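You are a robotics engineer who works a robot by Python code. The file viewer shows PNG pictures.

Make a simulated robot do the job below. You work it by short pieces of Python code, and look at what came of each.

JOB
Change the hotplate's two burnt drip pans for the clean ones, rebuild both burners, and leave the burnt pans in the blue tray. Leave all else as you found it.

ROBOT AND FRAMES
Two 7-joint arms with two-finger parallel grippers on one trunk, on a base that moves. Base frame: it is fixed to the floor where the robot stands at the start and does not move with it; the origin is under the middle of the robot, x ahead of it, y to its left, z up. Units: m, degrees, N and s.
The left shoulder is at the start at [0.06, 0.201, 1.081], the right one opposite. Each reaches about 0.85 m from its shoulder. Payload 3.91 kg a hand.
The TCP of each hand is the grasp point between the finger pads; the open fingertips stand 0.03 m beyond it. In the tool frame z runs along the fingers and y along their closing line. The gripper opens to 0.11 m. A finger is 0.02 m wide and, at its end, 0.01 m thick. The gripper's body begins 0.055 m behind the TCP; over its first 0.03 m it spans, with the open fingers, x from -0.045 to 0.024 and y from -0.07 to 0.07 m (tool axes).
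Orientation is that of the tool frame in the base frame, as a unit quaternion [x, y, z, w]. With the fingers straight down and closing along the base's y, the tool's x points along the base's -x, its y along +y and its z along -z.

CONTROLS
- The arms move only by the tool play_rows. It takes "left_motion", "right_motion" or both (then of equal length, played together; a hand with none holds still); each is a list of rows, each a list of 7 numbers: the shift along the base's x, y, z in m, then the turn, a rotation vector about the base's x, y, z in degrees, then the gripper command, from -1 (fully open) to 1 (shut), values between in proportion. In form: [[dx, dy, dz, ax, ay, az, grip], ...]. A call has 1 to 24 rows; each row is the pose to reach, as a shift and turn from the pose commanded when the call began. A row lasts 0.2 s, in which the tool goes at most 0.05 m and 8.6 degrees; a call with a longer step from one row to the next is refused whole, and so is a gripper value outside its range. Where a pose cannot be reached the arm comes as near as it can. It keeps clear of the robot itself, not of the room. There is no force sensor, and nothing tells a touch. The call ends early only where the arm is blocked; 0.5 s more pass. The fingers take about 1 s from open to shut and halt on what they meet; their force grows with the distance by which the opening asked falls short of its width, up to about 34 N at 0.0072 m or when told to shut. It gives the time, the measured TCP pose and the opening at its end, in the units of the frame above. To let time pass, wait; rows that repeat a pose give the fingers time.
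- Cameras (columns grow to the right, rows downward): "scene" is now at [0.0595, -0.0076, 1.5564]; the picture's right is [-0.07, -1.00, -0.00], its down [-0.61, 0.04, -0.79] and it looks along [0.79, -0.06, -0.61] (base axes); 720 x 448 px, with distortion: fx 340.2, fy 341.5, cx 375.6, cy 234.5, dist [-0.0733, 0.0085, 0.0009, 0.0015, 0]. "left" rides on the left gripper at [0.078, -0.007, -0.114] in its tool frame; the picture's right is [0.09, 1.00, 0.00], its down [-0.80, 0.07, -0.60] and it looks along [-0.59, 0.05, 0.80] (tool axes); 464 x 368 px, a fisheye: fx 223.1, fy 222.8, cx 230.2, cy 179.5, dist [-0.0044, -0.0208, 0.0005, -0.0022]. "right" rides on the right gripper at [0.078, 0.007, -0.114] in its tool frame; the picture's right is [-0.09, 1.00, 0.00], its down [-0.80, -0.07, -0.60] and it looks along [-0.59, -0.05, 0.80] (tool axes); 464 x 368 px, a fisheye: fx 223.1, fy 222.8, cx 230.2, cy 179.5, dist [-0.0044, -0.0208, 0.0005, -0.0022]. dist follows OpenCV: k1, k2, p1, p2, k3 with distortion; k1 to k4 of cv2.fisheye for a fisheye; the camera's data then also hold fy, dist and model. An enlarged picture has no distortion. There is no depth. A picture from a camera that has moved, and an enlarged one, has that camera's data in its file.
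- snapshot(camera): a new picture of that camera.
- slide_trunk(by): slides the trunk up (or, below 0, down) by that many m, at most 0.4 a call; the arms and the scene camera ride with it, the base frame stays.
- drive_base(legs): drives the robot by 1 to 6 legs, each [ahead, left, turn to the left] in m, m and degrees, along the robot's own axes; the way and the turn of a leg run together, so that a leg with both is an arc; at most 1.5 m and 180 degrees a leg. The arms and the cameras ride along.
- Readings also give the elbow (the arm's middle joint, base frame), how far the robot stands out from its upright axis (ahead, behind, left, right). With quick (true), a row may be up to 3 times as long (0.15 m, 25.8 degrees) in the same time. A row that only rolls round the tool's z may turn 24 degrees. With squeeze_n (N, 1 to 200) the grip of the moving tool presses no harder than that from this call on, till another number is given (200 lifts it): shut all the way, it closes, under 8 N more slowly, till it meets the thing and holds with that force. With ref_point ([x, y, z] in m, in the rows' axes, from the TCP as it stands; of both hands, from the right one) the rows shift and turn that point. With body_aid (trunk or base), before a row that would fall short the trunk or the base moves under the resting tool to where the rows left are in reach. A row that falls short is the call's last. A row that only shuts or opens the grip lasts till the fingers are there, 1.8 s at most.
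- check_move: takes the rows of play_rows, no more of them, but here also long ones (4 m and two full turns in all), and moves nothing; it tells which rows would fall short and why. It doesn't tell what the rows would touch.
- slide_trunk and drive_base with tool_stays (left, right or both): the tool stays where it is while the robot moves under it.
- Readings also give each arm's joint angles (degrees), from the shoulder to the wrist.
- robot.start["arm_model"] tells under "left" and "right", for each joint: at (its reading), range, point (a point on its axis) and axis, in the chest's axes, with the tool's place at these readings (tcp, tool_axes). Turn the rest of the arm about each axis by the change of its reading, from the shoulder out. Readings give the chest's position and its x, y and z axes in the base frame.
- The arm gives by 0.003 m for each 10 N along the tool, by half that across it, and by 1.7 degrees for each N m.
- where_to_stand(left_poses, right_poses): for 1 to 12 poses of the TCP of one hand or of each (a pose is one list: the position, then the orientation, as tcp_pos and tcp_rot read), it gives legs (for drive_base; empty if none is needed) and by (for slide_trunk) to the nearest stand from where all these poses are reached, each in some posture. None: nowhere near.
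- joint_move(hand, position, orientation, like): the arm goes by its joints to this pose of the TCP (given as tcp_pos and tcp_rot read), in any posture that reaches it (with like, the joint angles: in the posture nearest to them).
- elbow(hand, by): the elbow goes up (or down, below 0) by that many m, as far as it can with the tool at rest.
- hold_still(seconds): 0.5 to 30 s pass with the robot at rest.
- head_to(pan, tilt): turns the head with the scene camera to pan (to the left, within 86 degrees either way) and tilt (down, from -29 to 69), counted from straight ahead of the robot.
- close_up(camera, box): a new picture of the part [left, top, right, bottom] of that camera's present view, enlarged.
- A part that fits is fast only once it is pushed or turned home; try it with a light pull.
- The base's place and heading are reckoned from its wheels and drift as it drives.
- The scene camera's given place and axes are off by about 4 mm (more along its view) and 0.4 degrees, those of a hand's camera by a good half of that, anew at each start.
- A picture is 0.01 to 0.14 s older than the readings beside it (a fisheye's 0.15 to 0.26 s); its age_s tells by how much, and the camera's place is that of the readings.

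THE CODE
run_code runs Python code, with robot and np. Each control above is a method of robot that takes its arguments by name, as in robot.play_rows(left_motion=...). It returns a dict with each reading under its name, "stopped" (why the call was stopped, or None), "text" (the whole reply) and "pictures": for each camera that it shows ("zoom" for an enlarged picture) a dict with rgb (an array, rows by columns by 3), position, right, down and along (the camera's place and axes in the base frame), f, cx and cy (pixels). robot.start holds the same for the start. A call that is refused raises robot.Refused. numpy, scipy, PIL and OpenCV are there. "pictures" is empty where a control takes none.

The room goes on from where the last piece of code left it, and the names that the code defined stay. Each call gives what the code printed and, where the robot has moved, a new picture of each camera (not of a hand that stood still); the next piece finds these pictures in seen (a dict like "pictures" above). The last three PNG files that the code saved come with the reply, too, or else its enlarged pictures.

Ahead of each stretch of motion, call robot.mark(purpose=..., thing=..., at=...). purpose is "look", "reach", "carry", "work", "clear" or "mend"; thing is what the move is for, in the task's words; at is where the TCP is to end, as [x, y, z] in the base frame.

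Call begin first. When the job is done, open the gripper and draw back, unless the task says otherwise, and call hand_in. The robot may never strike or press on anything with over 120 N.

Request:
begin()

```text
The code runs in /workdir/runs/start0.
time: 0.0
left_tcp_pos: [0.4442, 0.0145, 1.0575]
left_tcp_rot: [0.0, 1.0, -0.001, -0.001]
left_grip_width: 0.1099
left_joint angles: [-35.6, 34.5, -5.7, 89.1, -15.1, 67.7, 37.7]
left_elbow: [0.2157, 0.1902, 1.3805]
right_tcp_pos: [0.3106, -0.3897, 1.029]
right_tcp_rot: [-0.001, 1.0, 0.0, -0.001]
right_grip_width: 0.1098
right_joint angles: [22.7, -1.2, -3.5, 115.4, -21.2, 58.4, -16.1]
right_elbow: [0.0542, -0.3156, 1.3999]
trunk travel left (down, up): [-0.525, 0.065]
robot x, y, heading: [0.0037, 0.0014, 0.1]
stands out: [0.498, 0.287, 0.297, 0.459]
chest position: [0.0013, -0.0011, 1.0808]
chest axes: [[1.0, 0.0, -0.0014], [0.0, 1.0, 0.0008], [0.0014, -0.0008, 1.0]]
head pan, tilt: [-4.2, 37.6]
at 0 s; pictures: scene, right, left
```

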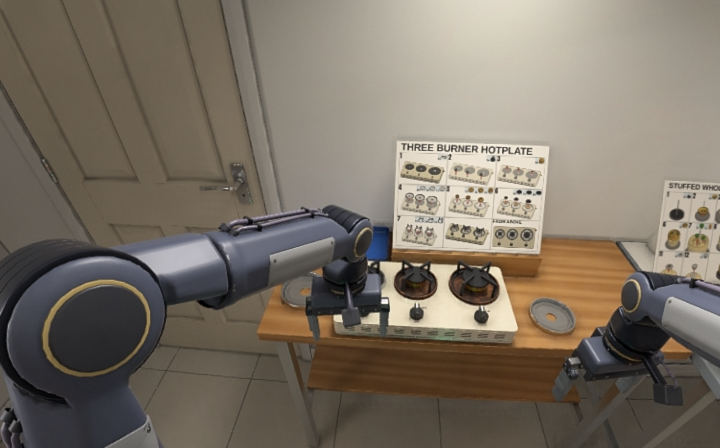

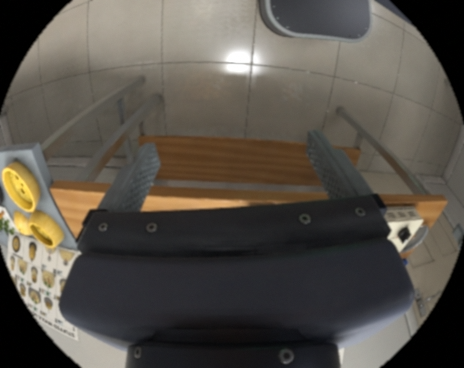

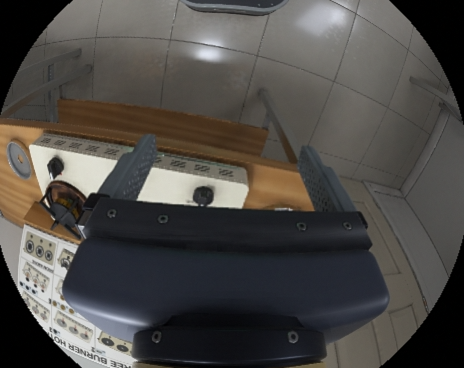

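```python
from PIL import Image
import cv2
def save(pic,name,scale=1):
    im=Image.fromarray(pic['rgb'].astype(np.uint8))
    if scale!=1: im=im.resize((int(im.width*scale),int(im.height*scale)),Image.LANCZOS)
    im.save(name)
r=robot.close_up(camera='scene',box=[385,135,555,260])
print(r['pictures'].keys(), r['pictures']['zoom']['rgb'].shape)
print({k:v for k,v in r['pictures']['zoom'].items() if k!='rgb'})
save(r['pictures']['zoom'],'card.png')
r=robot.close_up(camera='scene',box=[330,240,590,360])
save(r['pictures']['zoom'],'hot.png')
print(robot.start.keys())
print(robot.start['arm_model'])
```

```text
dict_keys(['zoom']) (450, 720, 3)
{'position': array([ 0.0595, -0.0076,  1.5564]), 'right': array([-7.270e-02, -9.974e-01, -7.000e-04]), 'down': array([-0.6094,  0.045 , -0.7916]), 'along': array([ 0.7895, -0.0571, -0.6111]), 'f': 1199.3, 'cx': 19.0, 'cy': 358.9, 'age_s': 0.026}
dict_keys(['stopped', 'text', 'time', 'left_tcp_pos', 'left_tcp_rot', 'left_grip_width', 'left_joint angles', 'left_elbow', 'right_tcp_pos', 'right_tcp_rot', 'right_grip_width', 'right_joint angles', 'right_elbow', 'trunk travel left (down, up)', 'robot x, y, heading', 'stands out', 'chest position', 'chest axes', 'head pan, tilt', 'pictures', 'arm_model'])
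{'left': {'at': [-35.61, 34.47, -5.68, 89.1, -15.11, 67.71, 37.75], 'range': [[-129.0, 129.0], [-84.0, 118.0], [-147.0, 147.0], [2.0, 152.0], [-164.0, 164.0], [-115.0, 115.0], [-172.0, 172.0]], 'point': [[0.0587, 0.147, -0.151], [0.0585, 0.2023, 0.0001], [0.105, 0.1997, 0.0902], [0.2136, 0.1935, 0.3003], [0.2867, 0.1369, 0.2626], [0.4421, 0.0166, 0.1826], [0.4422, 0.0166, 0.1126]], 'axis': [[-0.0013, 0.3437, 0.9391], [0.5826, 0.7635, -0.2786], [-0.4589, 0.0261, -0.8881], [0.5133, 0.8237, -0.241], [-0.7323, 0.5668, 0.3774], [0.6122, 0.7907, 0.0004], [-0.0018, 0.0009, 1.0]], 'slides': [False, False, False, False, False, False, False], 'tcp': [0.4424, 0.0164, -0.0224], 'tool_axes': [[-1.0, 0.0, -0.0018], [0.0, 1.0, -0.0009], [0.0018, -0.0009, -1.0]]}, 'right': {'at': [22.73, -1.15, -3.45, 115.42, -21.23, 58.38, -16.13], 'range': [[-129.0, 129.0], [-84.0, 118.0], [-147.0, 147.0], [2.0, 152.0], [-164.0, 164.0], [-115.0, 115.0], [-172.0, 172.0]], 'point': [[0.0587, -0.1454, -0.1508], [0.0585, -0.2005, 0.0005], [0.0565, -0.2345, 0.096], [0.0518, -0.3137, 0.3189], [0.1335, -0.3373, 0.2667], [0.3073, -0.3876, 0.1559], [0.3074, -0.3876, 0.0859]], 'axis': [[0.0013, 0.3421, -0.9397], [0.3859, 0.8667, 0.3161], [-0.0199, -0.3347, 0.9421], [0.4408, 0.8428, 0.3088], [0.8191, -0.2369, -0.5225], [0.2778, 0.9606, 0.0], [0.0019, -0.0006, -1.0]], 'slides': [False, False, False, False, False, False, False], 'tcp': [0.3077, -0.3877, -0.0491], 'tool_axes': [[-1.0, 0.0001, -0.0019], [0.0001, 1.0, -0.0006], [0.0019, -0.0006, -1.0]]}}
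at 0 s; pictures: card.png, hot.png
```

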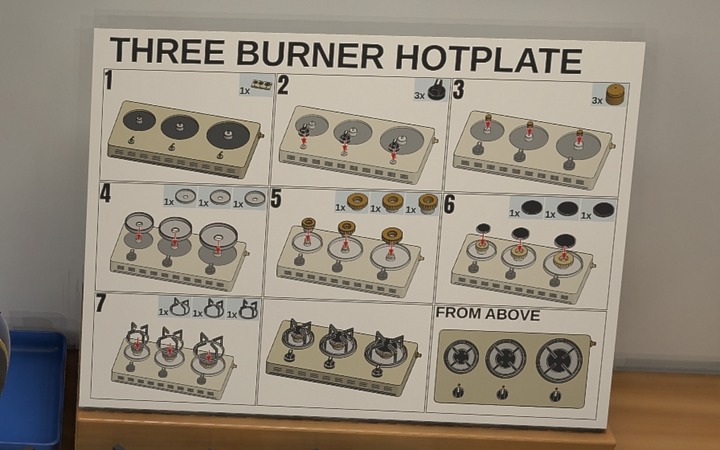

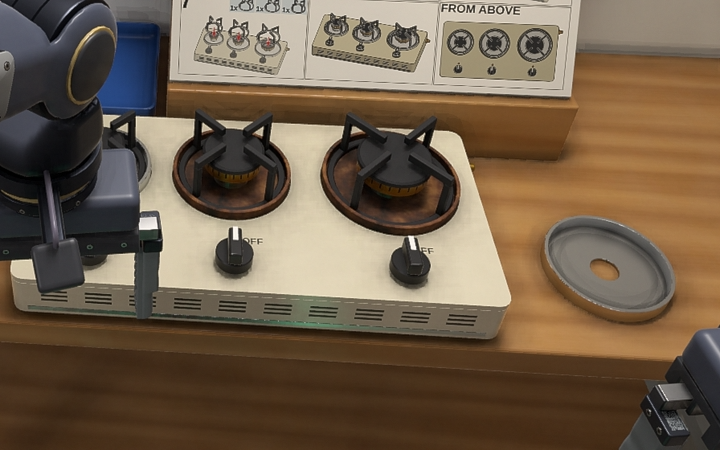

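```python
def zoom(cam,box,name):
    r=robot.close_up(camera=cam,box=box); p=r['pictures']['zoom']; save(p,name); return p
z=zoom('scene',[392,152,502,222],'c1.png')
z=zoom('scene',[440,152,550,222],'c2.png')
z=zoom('scene',[392,185,502,255],'c3.png')
```

```text
at 0 s; pictures: c1.png, c2.png, c3.png
```

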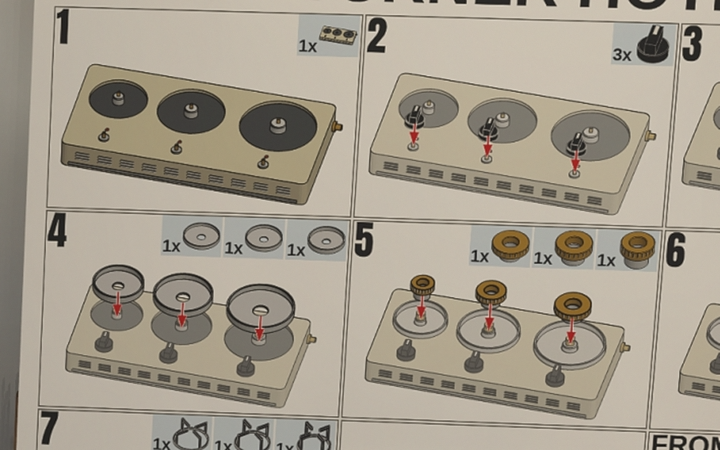

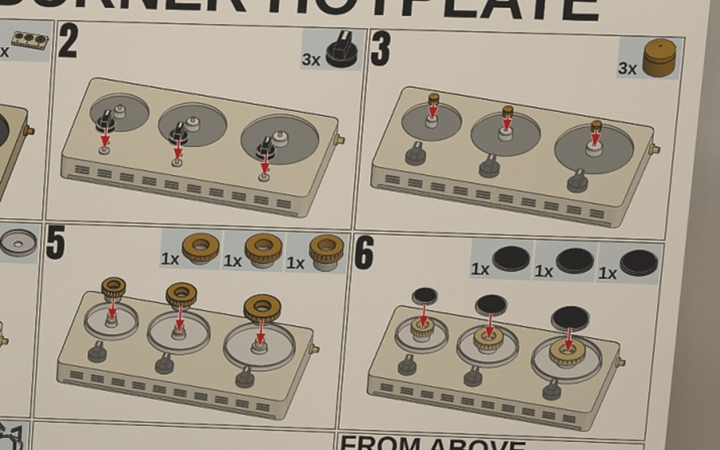

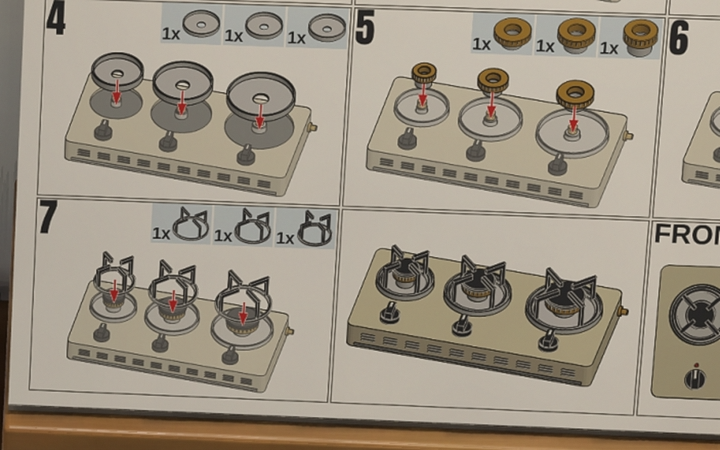

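```python
z=zoom('scene',[440,185,550,255],'c4.png')
zb=zoom('scene',[385,248,510,326],'b1.png')
z=zoom('scene',[265,215,405,330],'b2.png')
```

```text
at 0 s; pictures: c4.png, b1.png, b2.png
```

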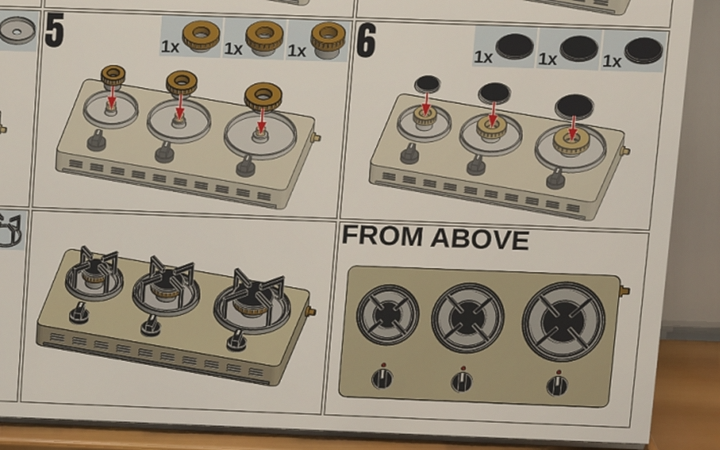

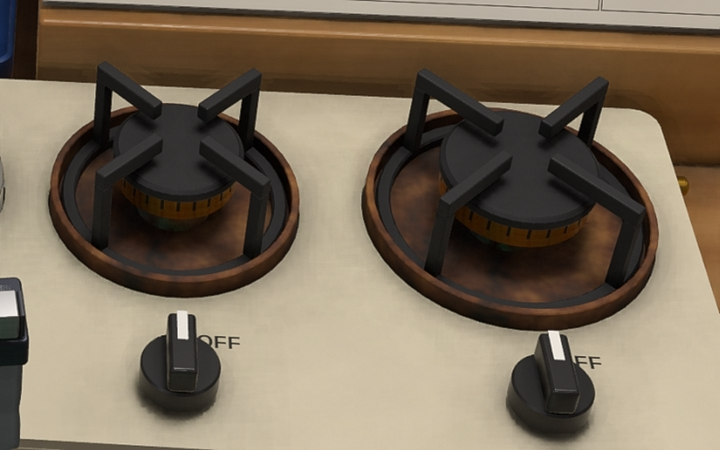

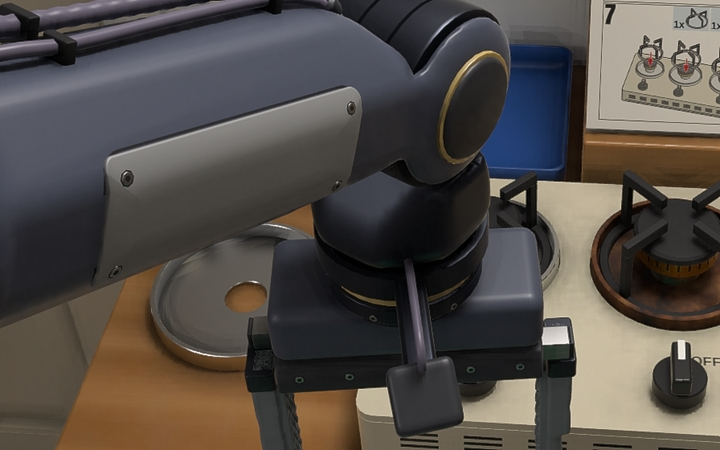

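```python
from scipy.spatial.transform import Rotation as Rot
from scipy.optimize import least_squares
np.set_printoptions(precision=4,suppress=True,linewidth=160)
for c,p in robot.start['pictures'].items():
    print(c,{k:v for k,v in p.items() if k!='rgb'})
S0=robot.start['pictures']
zl=zoom('left',[0,120,130,260],'l1.png')
zl2=zoom('left',[120,130,270,230],'l2.png')
zr=zoom('right',[360,170,464,270],'r1.png')
print({k:v for k,v in zl.items() if k!='rgb'}, zl['rgb'].shape)
```

```text
scene {'position': array([ 0.0595, -0.0076,  1.5564]), 'right': array([-0.0727, -0.9974, -0.0007]), 'down': array([-0.6094,  0.045 , -0.7916]), 'along': array([ 0.7895, -0.0571, -0.6111]), 'f': 340.2, 'cx': 375.6, 'cy': 234.5, 'fy': 341.5, 'dist': array([-0.0733,  0.0085,  0.0009,  0.0015,  0.    ]), 'model': 'radial', 'age_s': 0.026}
right {'position': array([ 0.233 , -0.3829,  1.1444]), 'right': array([0.0884, 0.9961, 0.0005]), 'down': array([ 0.8022, -0.0715,  0.5927]), 'along': array([ 0.5904, -0.052 , -0.8054]), 'f': 223.1, 'cx': 230.2, 'cy': 179.5, 'fy': 222.8, 'dist': array([-0.0044, -0.0208,  0.0005, -0.0022]), 'model': 'fisheye', 'age_s': 0.207}
left {'position': array([0.3676, 0.0078, 1.1698]), 'right': array([-0.0873,  0.9962, -0.    ]), 'down': array([0.8025, 0.0703, 0.5926]), 'along': array([ 0.5903,  0.0517, -0.8055]), 'f': 223.1, 'cx': 230.2, 'cy': 179.5, 'fy': 222.8, 'dist': array([-0.0044, -0.0208,  0.0005, -0.0022]), 'model': 'fisheye', 'age_s': 0.188}
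{'position': array([0.3676, 0.0078, 1.1698]), 'right': array([-0.0873,  0.9962, -0.    ]), 'down': array([0.8025, 0.0703, 0.5926]), 'along': array([ 0.5903,  0.0517, -0.8055]), 'f': 175.0, 'cx': 375.1, 'cy': 88.6, 'age_s': 0.188} (464, 464, 3)
at 0 s; pictures: l1.png, l2.png, r1.png
```

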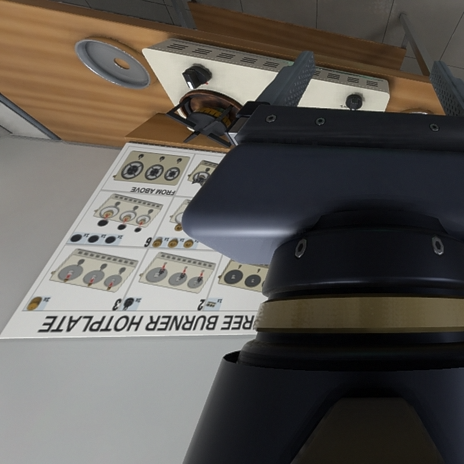

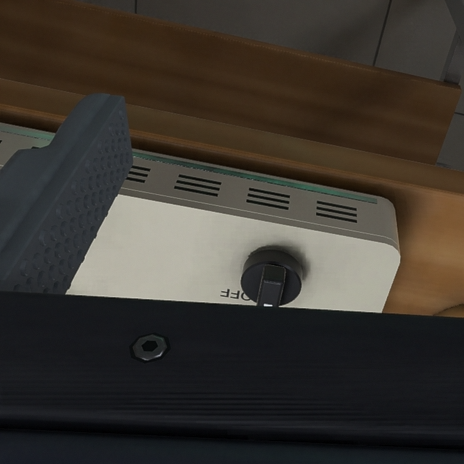

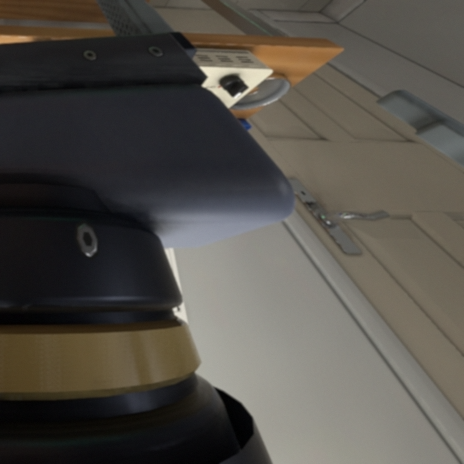

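```python
def ray(p,u,v):
    m=p.get('model',None)
    if m is None or 'dist' not in p:
        x=(u-p['cx'])/p['f']; y=(v-p['cy'])/p.get('fy',p['f'])
    else:
        K=np.array([[p['f'],0,p['cx']],[0,p['fy'],p['cy']],[0,0,1.]])
        pt=np.array([[[u,v]]],float)
        if m=='fisheye': x,y=cv2.fisheye.undistortPoints(pt,K,np.array(p['dist'],float))[0,0]
        else: x,y=cv2.undistortPointsIter(pt,K,np.array(p['dist'],float),None,None,(3,50,1e-9))[0,0]
    d=np.array(p['along'])+x*np.array(p['right'])+y*np.array(p['down'])
    return np.array(p['position'],float),d/np.linalg.norm(d)
def proj(p,P):
    P=np.atleast_2d(np.array(P,float)); Q=P-np.array(p['position'])
    C=np.stack([Q@p['right'],Q@p['down'],Q@p['along']],1)
    m=p.get('model',None)
    if m is None or 'dist' not in p:
        return np.stack([p['cx']+p['f']*C[:,0]/C[:,2],p['cy']+p.get('fy',p['f'])*C[:,1]/C[:,2]],1)
    K=np.array([[p['f'],0,p['cx']],[0,p['fy'],p['cy']],[0,0,1.]])
    if m=='fisheye':
        return cv2.fisheye.projectPoints(C[None],np.zeros(3),np.zeros(3),K,np.array(p['dist'],float))[0][0]
    return cv2.projectPoints(C,np.zeros(3),np.zeros(3),K,np.array(p['dist'],float))[0][:,0]
def onz(p,u,v,z):
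    o,d=ray(p,u,v); return o+d*(z-o[2])/d[2]
def tri(*obs):
    A=np.zeros((3,3));b=np.zeros(3);R=[ray(*o) for o in obs]
    for o,d in R:
        M=np.eye(3)-np.outer(d,d);A+=M;b+=M@o
    X=np.linalg.solve(A,b)
    return X,[float(np.linalg.norm((np.eye(3)-np.outer(d,d))@(X-o))) for o,d in R]
za=zoom('left',[2,135,42,185],'l1.png')
zc=zoom('scene',[515,283,590,345],'s1.png')
zd=zoom('left',[20,130,100,200],'l2.png')
```

```text
at 0 s; pictures: l1.png, s1.png, l2.png
```

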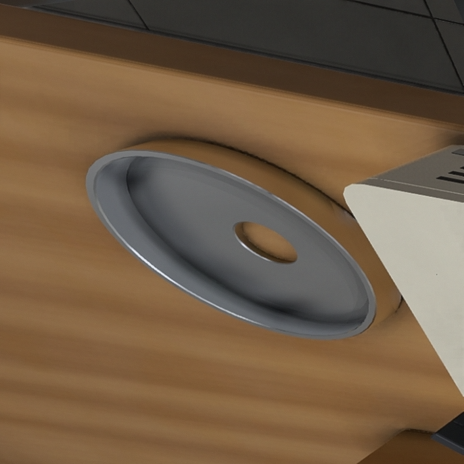

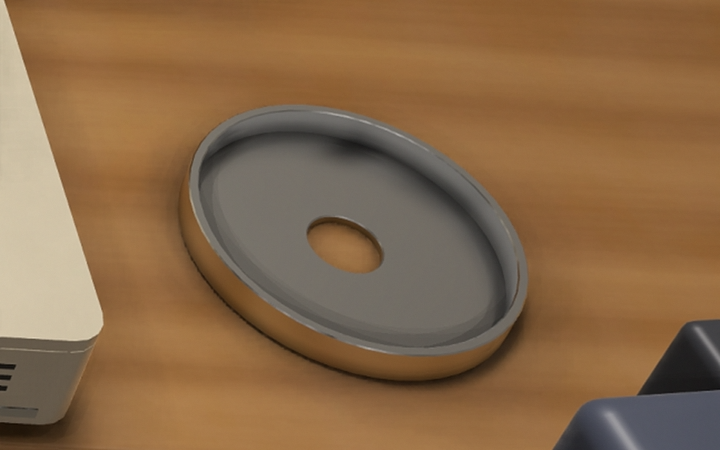

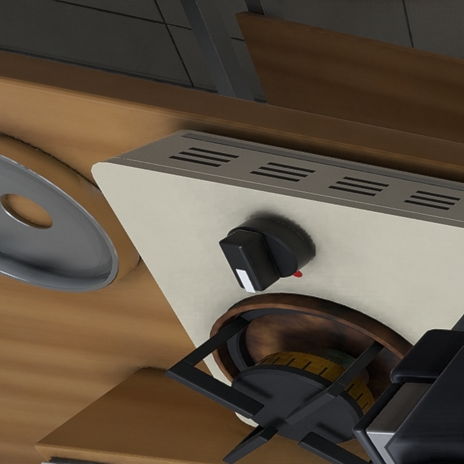

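```python
print('hole',tri((za,265,242),(zc,345,244)))
print('corner top',tri((za,346,188),(zc,100,334)))
print('knob white',tri((zd,244,279),(zb,556,345)))
print('grate near right top outer',tri((zd,172,372),(zb,641,210)))
```

```text
hole (array([ 0.5927, -0.5155,  0.8382]), [0.0009470148488787579, 0.000947014848878918])
corner top (array([ 0.5261, -0.3796,  0.8878]), [0.00035236681702797675, 0.00035236681702794287])
knob white (array([ 0.574 , -0.3022,  0.9181]), [0.001198936948154205, 0.0011989369481542013])
grate near right top outer (array([ 0.6307, -0.3553,  0.9372]), [0.0006548314649223904, 0.0006548314649226617])
at 0 s; pictures: none, as the robot has not moved
```

```python
def ortho(p,z,xr,yr,res=0.001,name=None,grid=0.05):
    xs=np.arange(xr[1],xr[0],-res); ys=np.arange(yr[1],yr[0],-res)
    X,Y=np.meshgrid(xs,ys,indexing='ij')
    P=np.stack([X.ravel(),Y.ravel(),np.full(X.size,z)],1)
    uv=proj(p,P).reshape(len(xs),len(ys),2).astype(np.float32)
    im=cv2.remap(np.ascontiguousarray(p['rgb'].astype(np.uint8)),uv[...,0],uv[...,1],cv2.INTER_CUBIC)
    if grid:
        for x in np.arange(np.ceil(xr[0]/grid)*grid,xr[1],grid):
            r=int(round((xr[1]-x)/res)); ov=im.copy(); cv2.line(ov,(0,r),(im.shape[1],r),(0,255,0),1); im=cv2.addWeighted(ov,.3,im,.7,0)
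            cv2.putText(im,'%.2f'%x,(0,r-2),0,0.35,(255,255,0),1)
        for y in np.arange(np.ceil(yr[0]/grid)*grid,yr[1],grid):
            c=int(round((yr[1]-y)/res)); ov=im.copy(); cv2.line(ov,(c,0),(c,im.shape[0]),(0,255,0),1); im=cv2.addWeighted(ov,.3,im,.7,0)
            cv2.putText(im,'%.2f'%y,(c+1,10),0,0.35,(255,255,0),1)
    if name: Image.fromarray(im).save(name)
    return im
zw=robot.close_up(camera='scene',box=[250,190,640,400])['pictures']['zoom']
ortho(zw,0.836,(0.42,1.12),(-0.85,0.35),0.001,'o1.png')
ortho(zw,0.888,(0.42,1.0),(-0.55,0.25),0.001,'o2.png');
```

```text
at 0 s; pictures: o1.png, o2.png
```

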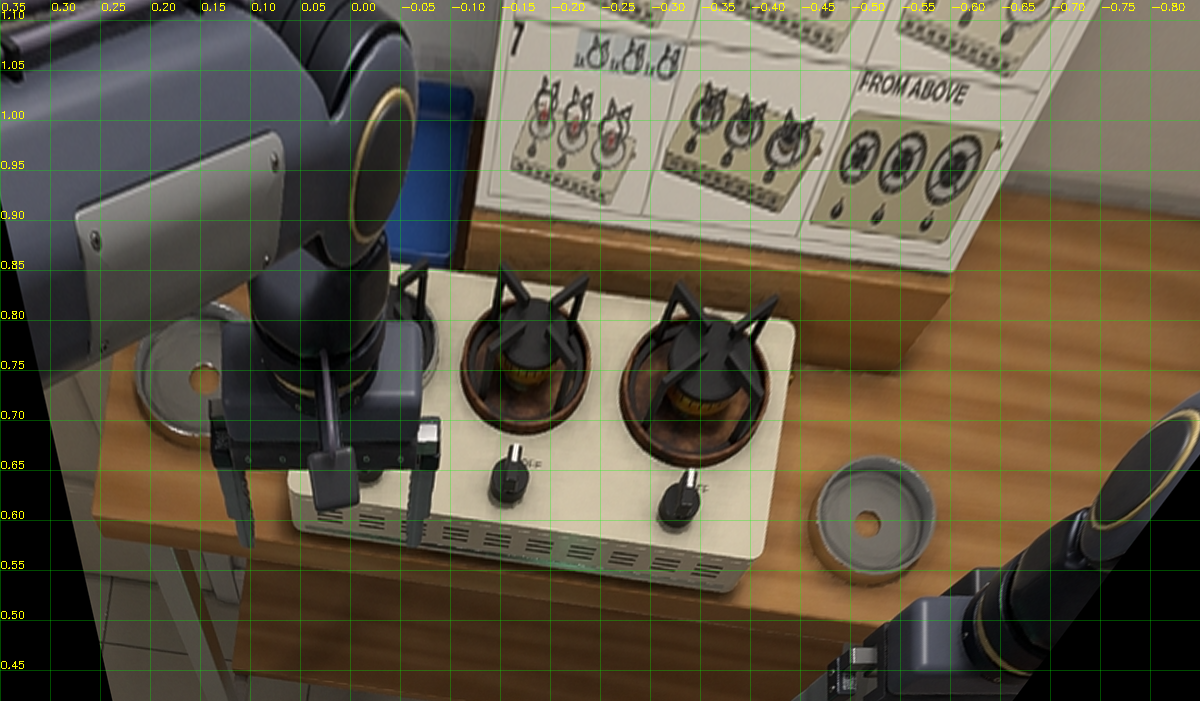

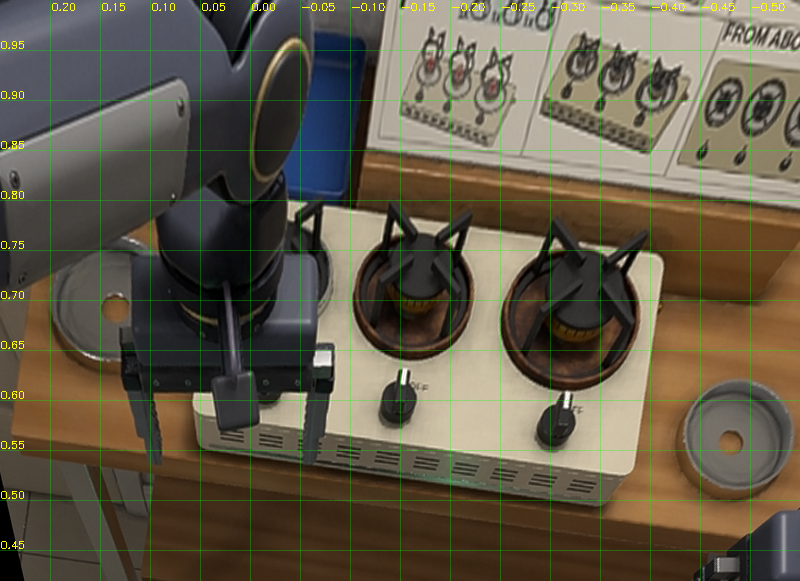

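```python
from scipy.spatial.transform import Slerp
R0=Rot.from_quat([0,1,0,0])
def RY(psi): return Rot.from_euler('z',psi,degrees=True)*R0
def G(w): return float(np.clip(1-2*w/0.11,-1,1))
last=robot.start
cmd={}
def sync(r,hands=('left','right')):
    for h in hands:
        g=cmd[h][2] if h in cmd else -1.0
        cmd[h]=(np.array(r[h+'_tcp_pos'],float),Rot.from_quat(r[h+'_tcp_rot']),g)
sync(last)
def path(start,wps,v=0.04,w=7.5,blend=0.03,vend=None,acc=0.018):
    """wps: list of (pos,rot,grip[,v]); rounded corners, eased; returns absolute rows"""
    P=[np.array(start[0],float)]+[np.array(x[0],float) for x in wps]
    Rs=[start[1]]+[x[1] for x in wps]
    n=len(wps); L=[]
    for i in range(n):
        ang=np.degrees((Rs[i+1]*Rs[i].inv()).magnitude())
        L.append(max(np.linalg.norm(P[i+1]-P[i]),ang/w*v,1e-5))
    S=np.r_[0,np.cumsum(L)]
    sl=Slerp(S,Rot.concatenate(Rs)); P=np.array(P)
    ss=np.linspace(0,S[-1],max(int(S[-1]/0.0005),20))
    lin=lambda s:np.stack([np.interp(s,S,P[:,k]) for k in range(3)],-1)
    Q=lin(ss)
    for i in range(1,n):
        b=min(blend,L[i-1]/2,L[i]/2); m=(ss>S[i]-b)&(ss<S[i]+b)
        t=((ss[m]-(S[i]-b))/(2*b))[:,None]
        Q[m]=(1-t)**2*lin(S[i]-b)+2*t*(1-t)*P[i]+t**2*lin(S[i]+b)
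    seg=np.clip(np.searchsorted(S,ss,side='left')-1,0,n-1)
    vm=np.array([(wps[k][3] if len(wps[k])>3 else v) for k in seg],float)
    ds=ss[1]-ss[0]; vm[0]=min(vm[0],0.006); vm[-1]=min(vm[-1],vend or 0.004)
    for i in range(1,len(ss)): vm[i]=min(vm[i],np.sqrt(vm[i-1]**2+2*acc*ds))
    for i in range(len(ss)-2,-1,-1): vm[i]=min(vm[i],np.sqrt(vm[i+1]**2+2*acc*ds))
    T=np.r_[0,np.cumsum(ds/(0.5*(vm[1:]+vm[:-1])))]
    N=max(int(np.ceil(T[-1])),1); out=[]
    for t in np.linspace(0,T[-1],N+1)[1:]:
        s=min(np.interp(t,T,ss),S[-1]); k=int(np.clip(np.searchsorted(S,s-1e-9)-1,0,n-1))
        out.append((np.array([np.interp(s,ss,Q[:,j]) for j in range(3)]),sl(s),wps[k][2]))
    return out
def rel(h,ab):
    p0,r0,_=cmd[h]
    return [[*map(float,p-p0),*map(float,np.degrees((r*r0.inv()).as_rotvec())),float(g)] for p,r,g in ab]
def show(r):
    for h in ('left','right'):
        R=Rot.from_quat(r[h+'_tcp_rot']); e=(R*R0.inv()).as_euler('zyx',degrees=True)
        print(h,np.array(r[h+'_tcp_pos']),'yaw,pitch,roll',np.round(e,1),'w',r[h+'_grip_width'],'err mm',np.round((np.array(r[h+'_tcp_pos'])-cmd[h][0])*1000,1),r[h+'_joint angles'])
    print('t',r['time'],'stopped',r['stopped'],'chest',r['chest position'])
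def play(left=None,right=None,quiet=False,**kw):
    global last
    A={h:list(a) for h,a in (('left',left),('right',right)) if a}
    N=max(len(a) for a in A.values())
    for h in A: A[h]+=[A[h][-1]]*(N-len(A[h]))
    nch=int(np.ceil(N/24)); sz=int(np.ceil(N/nch))
    for i in range(0,N,sz):
        args={h+'_motion':rel(h,a[i:i+sz]) for h,a in A.items()}
        last=robot.play_rows(**args,**kw)
        if last['stopped']:
            print('STOPPED',last['text']); 
            for h,a in A.items(): cmd[h]=(cmd[h][0],cmd[h][1],a[min(i+sz,N)-1][2])
            sync(last,tuple(A)); break
        for h,a in A.items(): cmd[h]=a[min(i+sz,N)-1]
    if not quiet: show(last)
    return last
def P_(h,wps,**kw): return path(cmd[h],wps,**kw)
def chk(h,poses):
    r=robot.check_move(**{h+'_motion':rel(h,poses)}); print(r['text'] if 'text' in r else r)
ab=P_('left',[((0.36,0.36,1.06),RY(0),-1)],v=0.046)
print(len(ab)); chk('left',ab)
robot.mark(purpose='reach',thing='left clean drip pan side, clearing the view of the hotplate',at=[0.36,0.36,1.06])
r=play(left=ab)
print(r['text'])
```

```text
10
every row is in reach
left [0.3599 0.3619 1.0603] yaw,pitch,roll [ 0.   0.1 -0.1] w 0.1099 err mm [-0.1  1.9  0.3] [-4.9, 3.6, -22.0, 107.2, -19.8, 64.8, -9.2]
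right [ 0.3107 -0.3893  1.0311] yaw,pitch,roll [ 0.1  0.1 -0. ] w 0.1098 err mm [0.1 0.4 2.1] [22.7, -1.0, -3.4, 115.3, -21.2, 58.5, -16.1]
t 3.1 stopped None chest [0.0004, 0.0001, 1.0812]
time: 3.1
left_tcp_pos: [0.3599, 0.3619, 1.0603]
left_tcp_rot: [0.0, 1.0, -0.001, -0.001]
left_grip_width: 0.1099
left_joint angles: [-4.9, 3.6, -22.0, 107.2, -19.8, 64.8, -9.2]
left_elbow: [0.078, 0.3161, 1.3998]
right_tcp_pos: [0.3107, -0.3893, 1.0311]
right_tcp_rot: [-0.001, 1.0, 0.0, -0.001]
right_grip_width: 0.1098
right_joint angles: [22.7, -1.0, -3.4, 115.3, -21.2, 58.5, -16.1]
right_elbow: [0.0542, -0.3156, 1.3999]
left joints allow a turn about the tool's z of: [160.0, -180.0]
trunk travel left (down, up): [-0.525, 0.065]
robot x, y, heading: [0.0037, 0.0014, 0.1]
stands out: [0.406, 0.287, 0.431, 0.458]
chest position: [0.0004, 0.0001, 1.0812]
chest axes: [[1.0, 0.0, -0.0009], [0.0, 1.0, 0.0], [0.0009, 0.0, 1.0]]
head pan, tilt: [-4.2, 37.6]
at 3 s; pictures: scene, left
```

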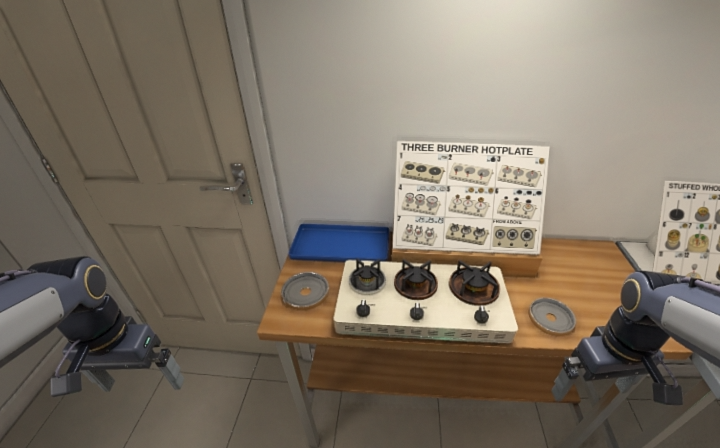

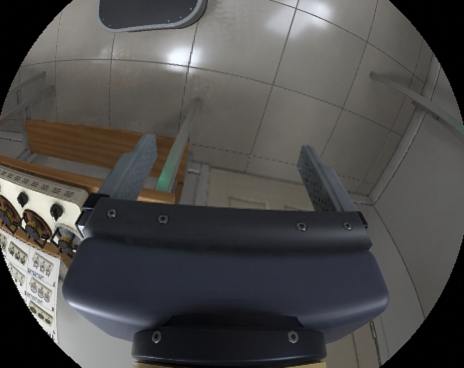

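```python
zw=robot.close_up(camera='scene',box=[250,190,640,400])['pictures']['zoom']
ortho(zw,0.836,(0.42,1.15),(-0.95,0.35),0.001,'o1.png')
zt=zoom('scene',[270,212,400,312],'t1.png')
zb0=zoom('scene',[340,245,510,335],'b0.png')
zl0=robot.close_up(camera='left',box=[0,170,90,270])['pictures']['zoom']
```

```text
at 3 s; pictures: o1.png, t1.png, b0.png
```

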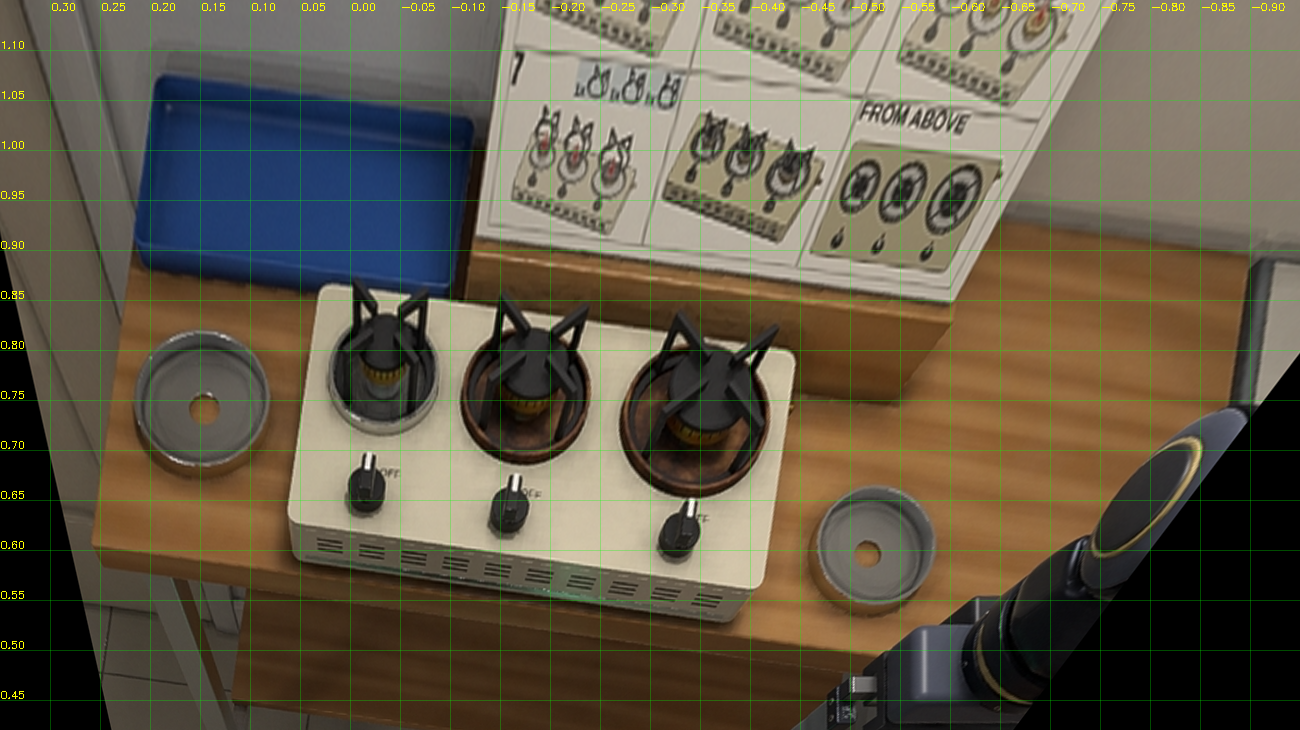

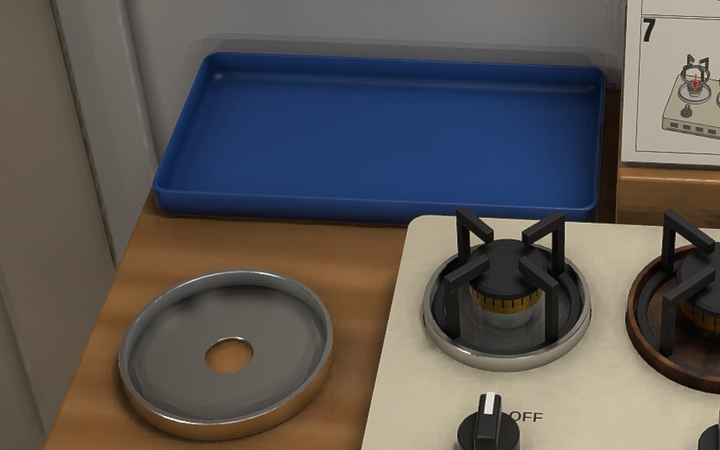

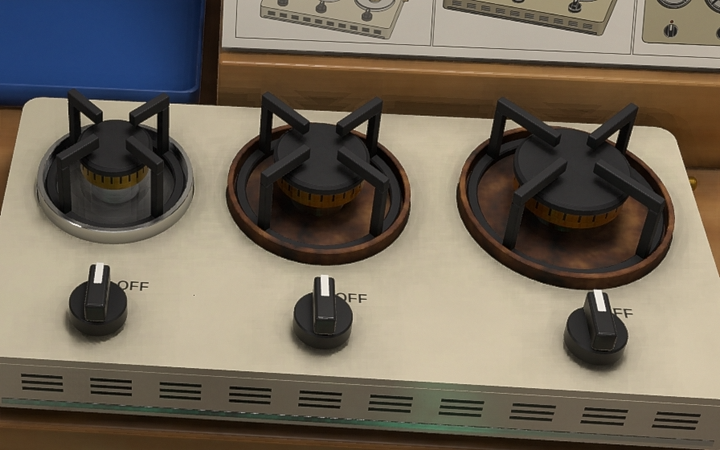

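```python
Ls=seen['left']; Ss=seen['scene']
print('shelf corner',tri((Ss,307,388),(S0['left'],268,128)))
print('table corner',tri((Ss,257,334),(Ls,171,199)))
for z in (0.1,0.2,0.3): print(z,onz(Ls,150,29,z),onz(S0['left'],232,14,z),onz(S0['right'],320,39,z))
def pose(p,psi): return [*map(float,p),*map(float,RY(psi).as_quat())]
LP=[pose((0.68,-0.25,0.92),-8),pose((0.70,-0.105,0.92),-8),pose((0.745,0.21,0.87),-8),pose((0.90,0.03,0.88),25),pose((0.915,0.165,0.88),35),pose((0.90,0.03,1.0),25)]
RP=[pose((0.63,-0.345,0.95),37),pose((0.66,-0.19,0.95),37),pose((0.69,-0.16,0.93),-8),pose((0.585,-0.57,0.87),-8),pose((0.72,-0.66,0.88),-8),pose((0.62,-0.70,0.88),37)]
r=robot.where_to_stand(left_poses=LP,right_poses=RP); print(r['text'])
```

```text
shelf corner (array([0.6926, 0.1898, 0.3778]), [0.007648880886897412, 0.007648880886897503])
table corner (array([0.5994, 0.2572, 0.833 ]), [0.002785259934651005, 0.0027852599346508597])
0.1 [ 0.2343 -0.0246  0.1   ] [0.2433 0.0049 0.1   ] [0.2318 0.0341 0.1   ]
0.2 [0.2389 0.0106 0.2   ] [0.2549 0.0052 0.2   ] [ 0.232  -0.0058  0.2   ]
0.3 [0.2435 0.0458 0.3   ] [0.2665 0.0054 0.3   ] [ 0.2321 -0.0457  0.3   ]
legs: [[0.3, -0.15, 0.0], [0.0, 0.0, -15.0]]
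by: 0.0
at 3 s; pictures: scene
```

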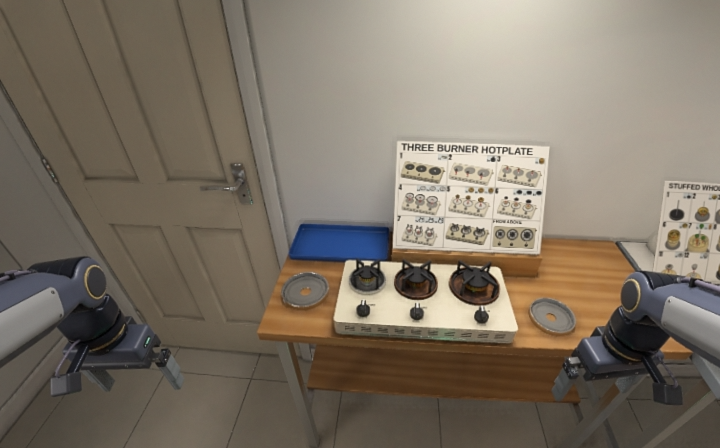

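```python
def test_stand(bx,by,bh,h,poses):
    Rb=Rot.from_euler('z',bh,degrees=True); out=[]
    for q in poses:
        p=Rb.inv().apply(np.array(q[:3])-[bx,by,0]); R=Rb.inv()*Rot.from_quat(q[3:])
        r=robot.check_move(**{h+'_motion':rel(h,[(p+[0,0,0.1],R,-1),(p,R,-1)])})
        out.append(r['text'].replace('\n',' ')[:230])
    return out
for st in [(0.24,-0.13,-8),(0.27,-0.14,-8)]:
    print(st)
    for o in test_stand(*st,'left',LP): print('  L',o)
    for o in test_stand(*st,'right',RP): print('  R',o)
```

```text
(0.24, -0.13, -8)
  L every row is in reach
  L every row is in reach
  L every row is in reach
  L every row is in reach
  L every row is in reach
  L every row is in reach
  R every row is in reach
  R every row is in reach
  R every row is in reach
  R every row is in reach
  R every row is in reach
  R every row is in reach
(0.27, -0.14, -8)
  L every row is in reach
  L every row is in reach
  L every row is in reach
  L every row is in reach
  L every row is in reach
  L every row is in reach
  R every row is in reach
  R every row is in reach
  R every row is in reach
  R every row is in reach
  R every row is in reach
  R every row is in reach
at 3 s; pictures: scene
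```

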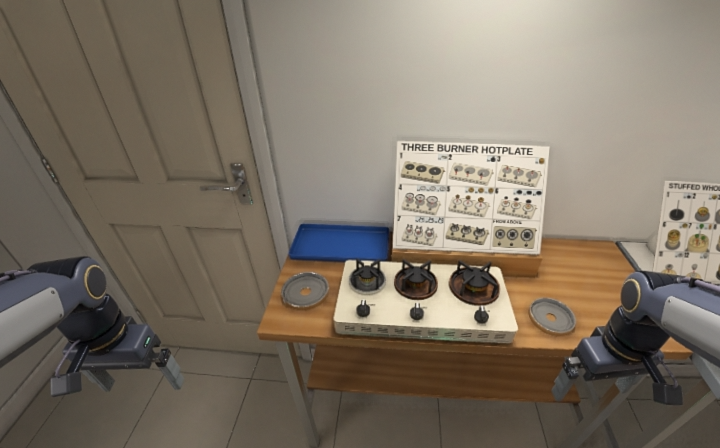

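```python
robot.mark(purpose='reach',thing='hotplate',at=[0.503,-0.569,1.03])
r=robot.drive_base(legs=[[0.255,-0.123,-8]]); print(r['text'])
robot.mark(purpose='look',thing='hotplate',at=[0.503,-0.569,1.03])
r=robot.head_to(pan=-4,tilt=56); last=r; sync(r); show(r)
```

```text
time: 5.4
left_tcp_pos: [0.6595, 0.1668, 1.0604]
left_tcp_rot: [0.069, 0.998, 0.002, -0.001]
left_grip_width: 0.1099
left_joint angles: [-4.9, 3.7, -22.0, 107.2, -19.8, 64.8, -9.2]
left_elbow: [0.3765, 0.162, 1.3976]
right_tcp_pos: [0.5075, -0.5688, 1.0298]
right_tcp_rot: [0.069, 0.998, 0.001, -0.001]
right_grip_width: 0.1098
right_joint angles: [22.7, -1.0, -3.4, 115.3, -21.2, 58.5, -16.0]
right_elbow: [0.262, -0.4617, 1.399]
trunk travel left (down, up): [-0.525, 0.065]
robot x, y, heading: [0.253, -0.1416, -7.8]
stands out: [0.407, 0.287, 0.431, 0.459]
chest position: [0.2536, -0.1413, 1.0804]
chest axes: [[0.9906, -0.1365, -0.0014], [0.1365, 0.9906, 0.0002], [0.0013, -0.0004, 1.0]]
head pan, tilt: [-4.2, 37.6]
left [0.6591 0.1669 1.0598] yaw,pitch,roll [-7.8  0.1  0. ] w 0.1099 err mm [0. 0. 0.] [-4.9, 3.6, -22.0, 107.2, -19.8, 64.8, -9.2]
right [ 0.507  -0.5685  1.03  ] yaw,pitch,roll [-7.8  0.1  0.1] w 0.1098 err mm [0. 0. 0.] [22.7, -1.0, -3.4, 115.3, -21.2, 58.5, -16.1]
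t 6.6 stopped None chest [0.2531, -0.141, 1.0804]
at 7 s; pictures: scene, right, left
```

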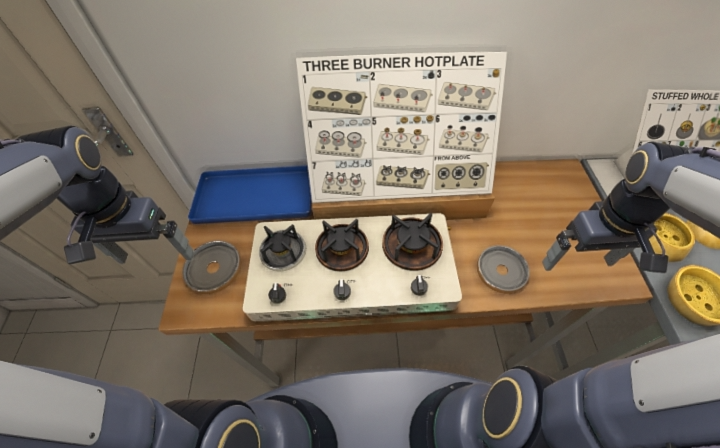

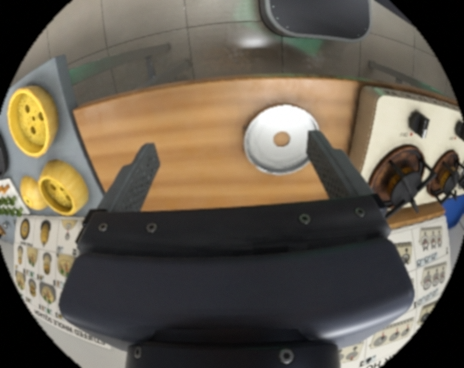

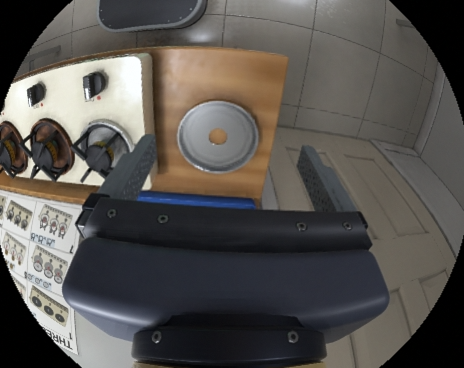

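```python
V1=dict(seen)
sL=zoom('scene',[365,205,461,275],'sL.png')
rL=zoom('right',[360,135,440,215],'rL.png')
sM=zoom('scene',[295,208,391,278],'sM.png')
```

```text
at 7 s; pictures: sL.png, rL.png, sM.png
```

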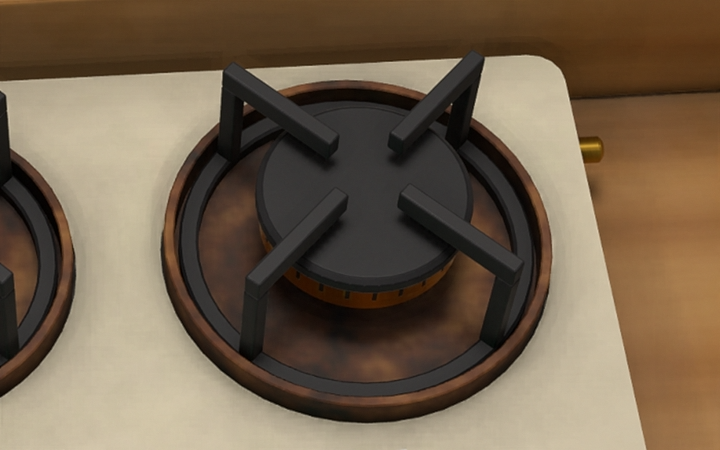

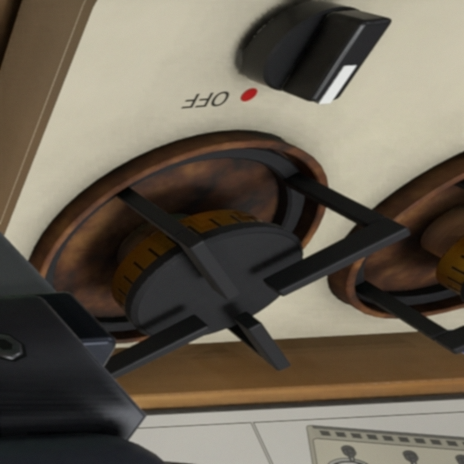

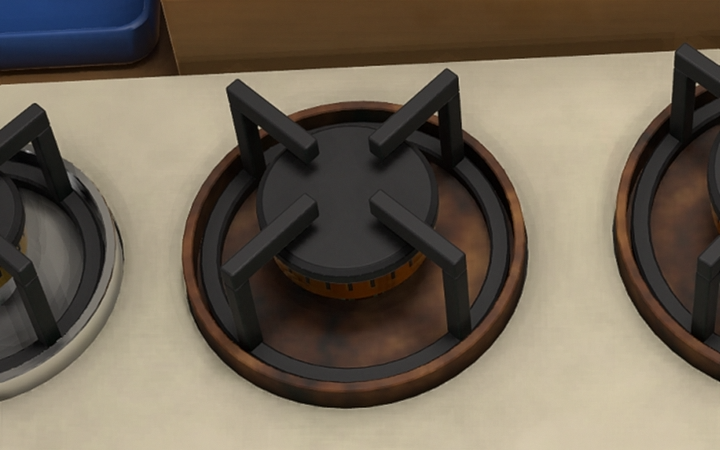

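```python
rM=zoom('right',[420,145,464,205],'rM.png')
lM=zoom('left',[20,110,85,185],'lM.png')
lL=zoom('left',[0,115,36,182],'lL.png')
```

```text
at 7 s; pictures: rM.png, lM.png, lL.png
```

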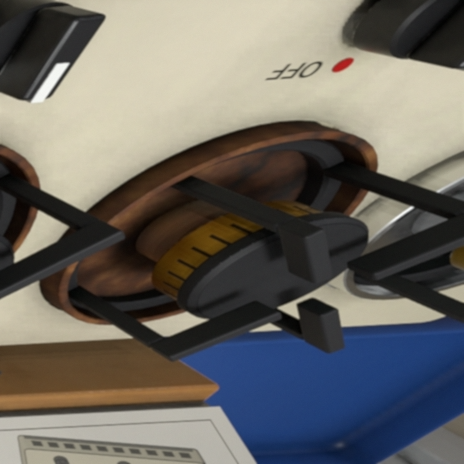

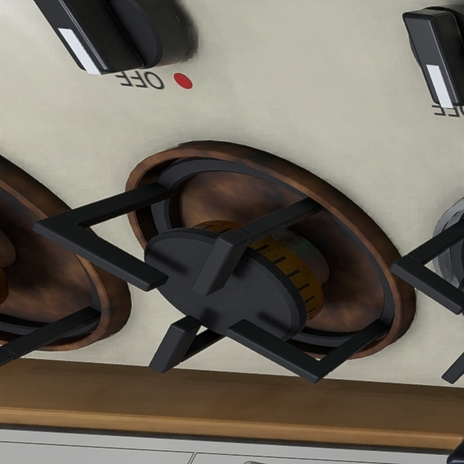

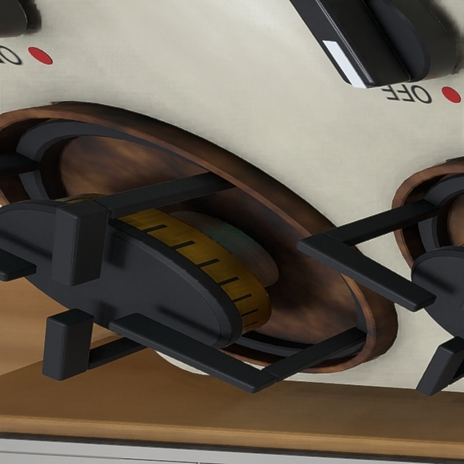

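```python
def T(n,*obs):
    X,e=tri(*obs); print(n,X,np.round(np.array(e)*1000,1)); return X
T('dotL',(rL,249,95),(lL,40,56))
T('dotM',(rM,342,65),(lM,183,80),(lL,452,94))
T('L near-left outer',(sL,251,285),(rL,408,231),(lL,78,205))
T('L near-right outer',(sL,519,265),(rL,196,243))
T('L far-left outer',(sL,229,67),(rL,283,366),(lL,256,392))
T('L far-right outer',(sL,478,55),(lL,53,376))
T('L near-left inner',(sL,342,191),(rL,272,287),(lL,77,281))
T('L far-left inner',(sL,333,139),(rL,243,326),(lL,120,325))
T('M near-left outer',(sM,228,272),(lM,229,238))
T('M near-right outer',(sM,460,261),(lM,35,226),(rM,303,236))
T('M far-left outer',(sM,232,84),(lM,314,380),(rM,324,349))
T('M far-right outer',(sM,452,73),(lM,156,369),(rM,168,357))
T('M near-right inner',(sM,375,195),(lM,152,287),(rM,307,280))
T('M far-right inner',(sM,376,139),(lM,179,329),(rM,277,315))
```

```text
dotL [ 0.5898 -0.2971  0.8962] [3.3 3.3]
dotM [ 0.6123 -0.1438  0.8965] [3.9 1.9 1.9]
L near-left outer [ 0.6365 -0.263   0.9465] [3.2 3.  2.8]
L near-right outer [ 0.6214 -0.3483  0.9511] [2.4 2.4]
L far-left outer [ 0.7208 -0.2757  0.9472] [3.5 4.1 3.4]
L far-right outer [ 0.7119 -0.3638  0.9444] [0.8 0.8]
L near-left inner [ 0.6652 -0.3004  0.9444] [3.7 5.  3.4]
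L far-left inner [ 0.6865 -0.3039  0.945 ] [2.4 2.9 2.3]
M near-left outer [ 0.6671 -0.1198  0.9431] [0. 0.]
M near-right outer [ 0.6543 -0.1899  0.947 ] [2.  2.7 2.6]
M far-left outer [ 0.7363 -0.1282  0.9466] [2.  1.7 2.8]
M far-right outer [ 0.7256 -0.1993  0.9471] [3.1 2.5 3.6]
M near-right inner [ 0.6844 -0.1676  0.9456] [2.1 2.2 2.7]
M far-right inner [ 0.7039 -0.1701  0.9478] [3.3 2.9 3.8]
at 7 s; pictures: none, as the robot has not moved
```

```python
def toolpt(r,h,p): return np.array(r[h+'_tcp_pos'])+Rot.from_quat(r[h+'_tcp_rot']).apply(p)
def draw(p,polys,name,scale=1,cols=None):
    im=np.ascontiguousarray(p['rgb'].astype(np.uint8))
    if scale!=1: im=cv2.resize(im,None,fx=scale,fy=scale,interpolation=cv2.INTER_CUBIC)
    for i,P in enumerate(polys):
        uv=(proj(p,P)+0.5)*scale-0.5; c=(cols[i] if cols else [(0,255,0),(255,0,0),(0,255,255),(255,255,0),(255,0,255)][i%5])
        if len(uv)==1: cv2.drawMarker(im,tuple(int(round(x)) for x in uv[0]),c,cv2.MARKER_CROSS,9,1)
        else: cv2.polylines(im,[np.round(uv*16).astype(np.int32)],False,c,1,cv2.LINE_AA,4)
    if name: Image.fromarray(im).save(name)
    return im
def zq(cam,box): return robot.close_up(camera=cam,box=box)['pictures']['zoom']
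def fing(r,h,s):
    w=r[h+'_grip_width']/2
    return toolpt(r,h,np.array([[.01,s*w,-.03],[.01,s*w,.03],[-.01,s*w,.03],[-.01,s*w,-.03]]))
FZ={}
for h in ('left','right'):
    a=zq(h,[90,125,180,215]); b=zq(h,[280,125,370,215]); FZ[h]=(a,b,last)
    Image.fromarray(np.hstack([draw(x,[fing(last,h,1),fing(last,h,-1)],None,1.5) for x in (a,b)])).save('f_%s.png'%h)
```

```text
at 7 s; pictures: f_left.png, f_right.png
```

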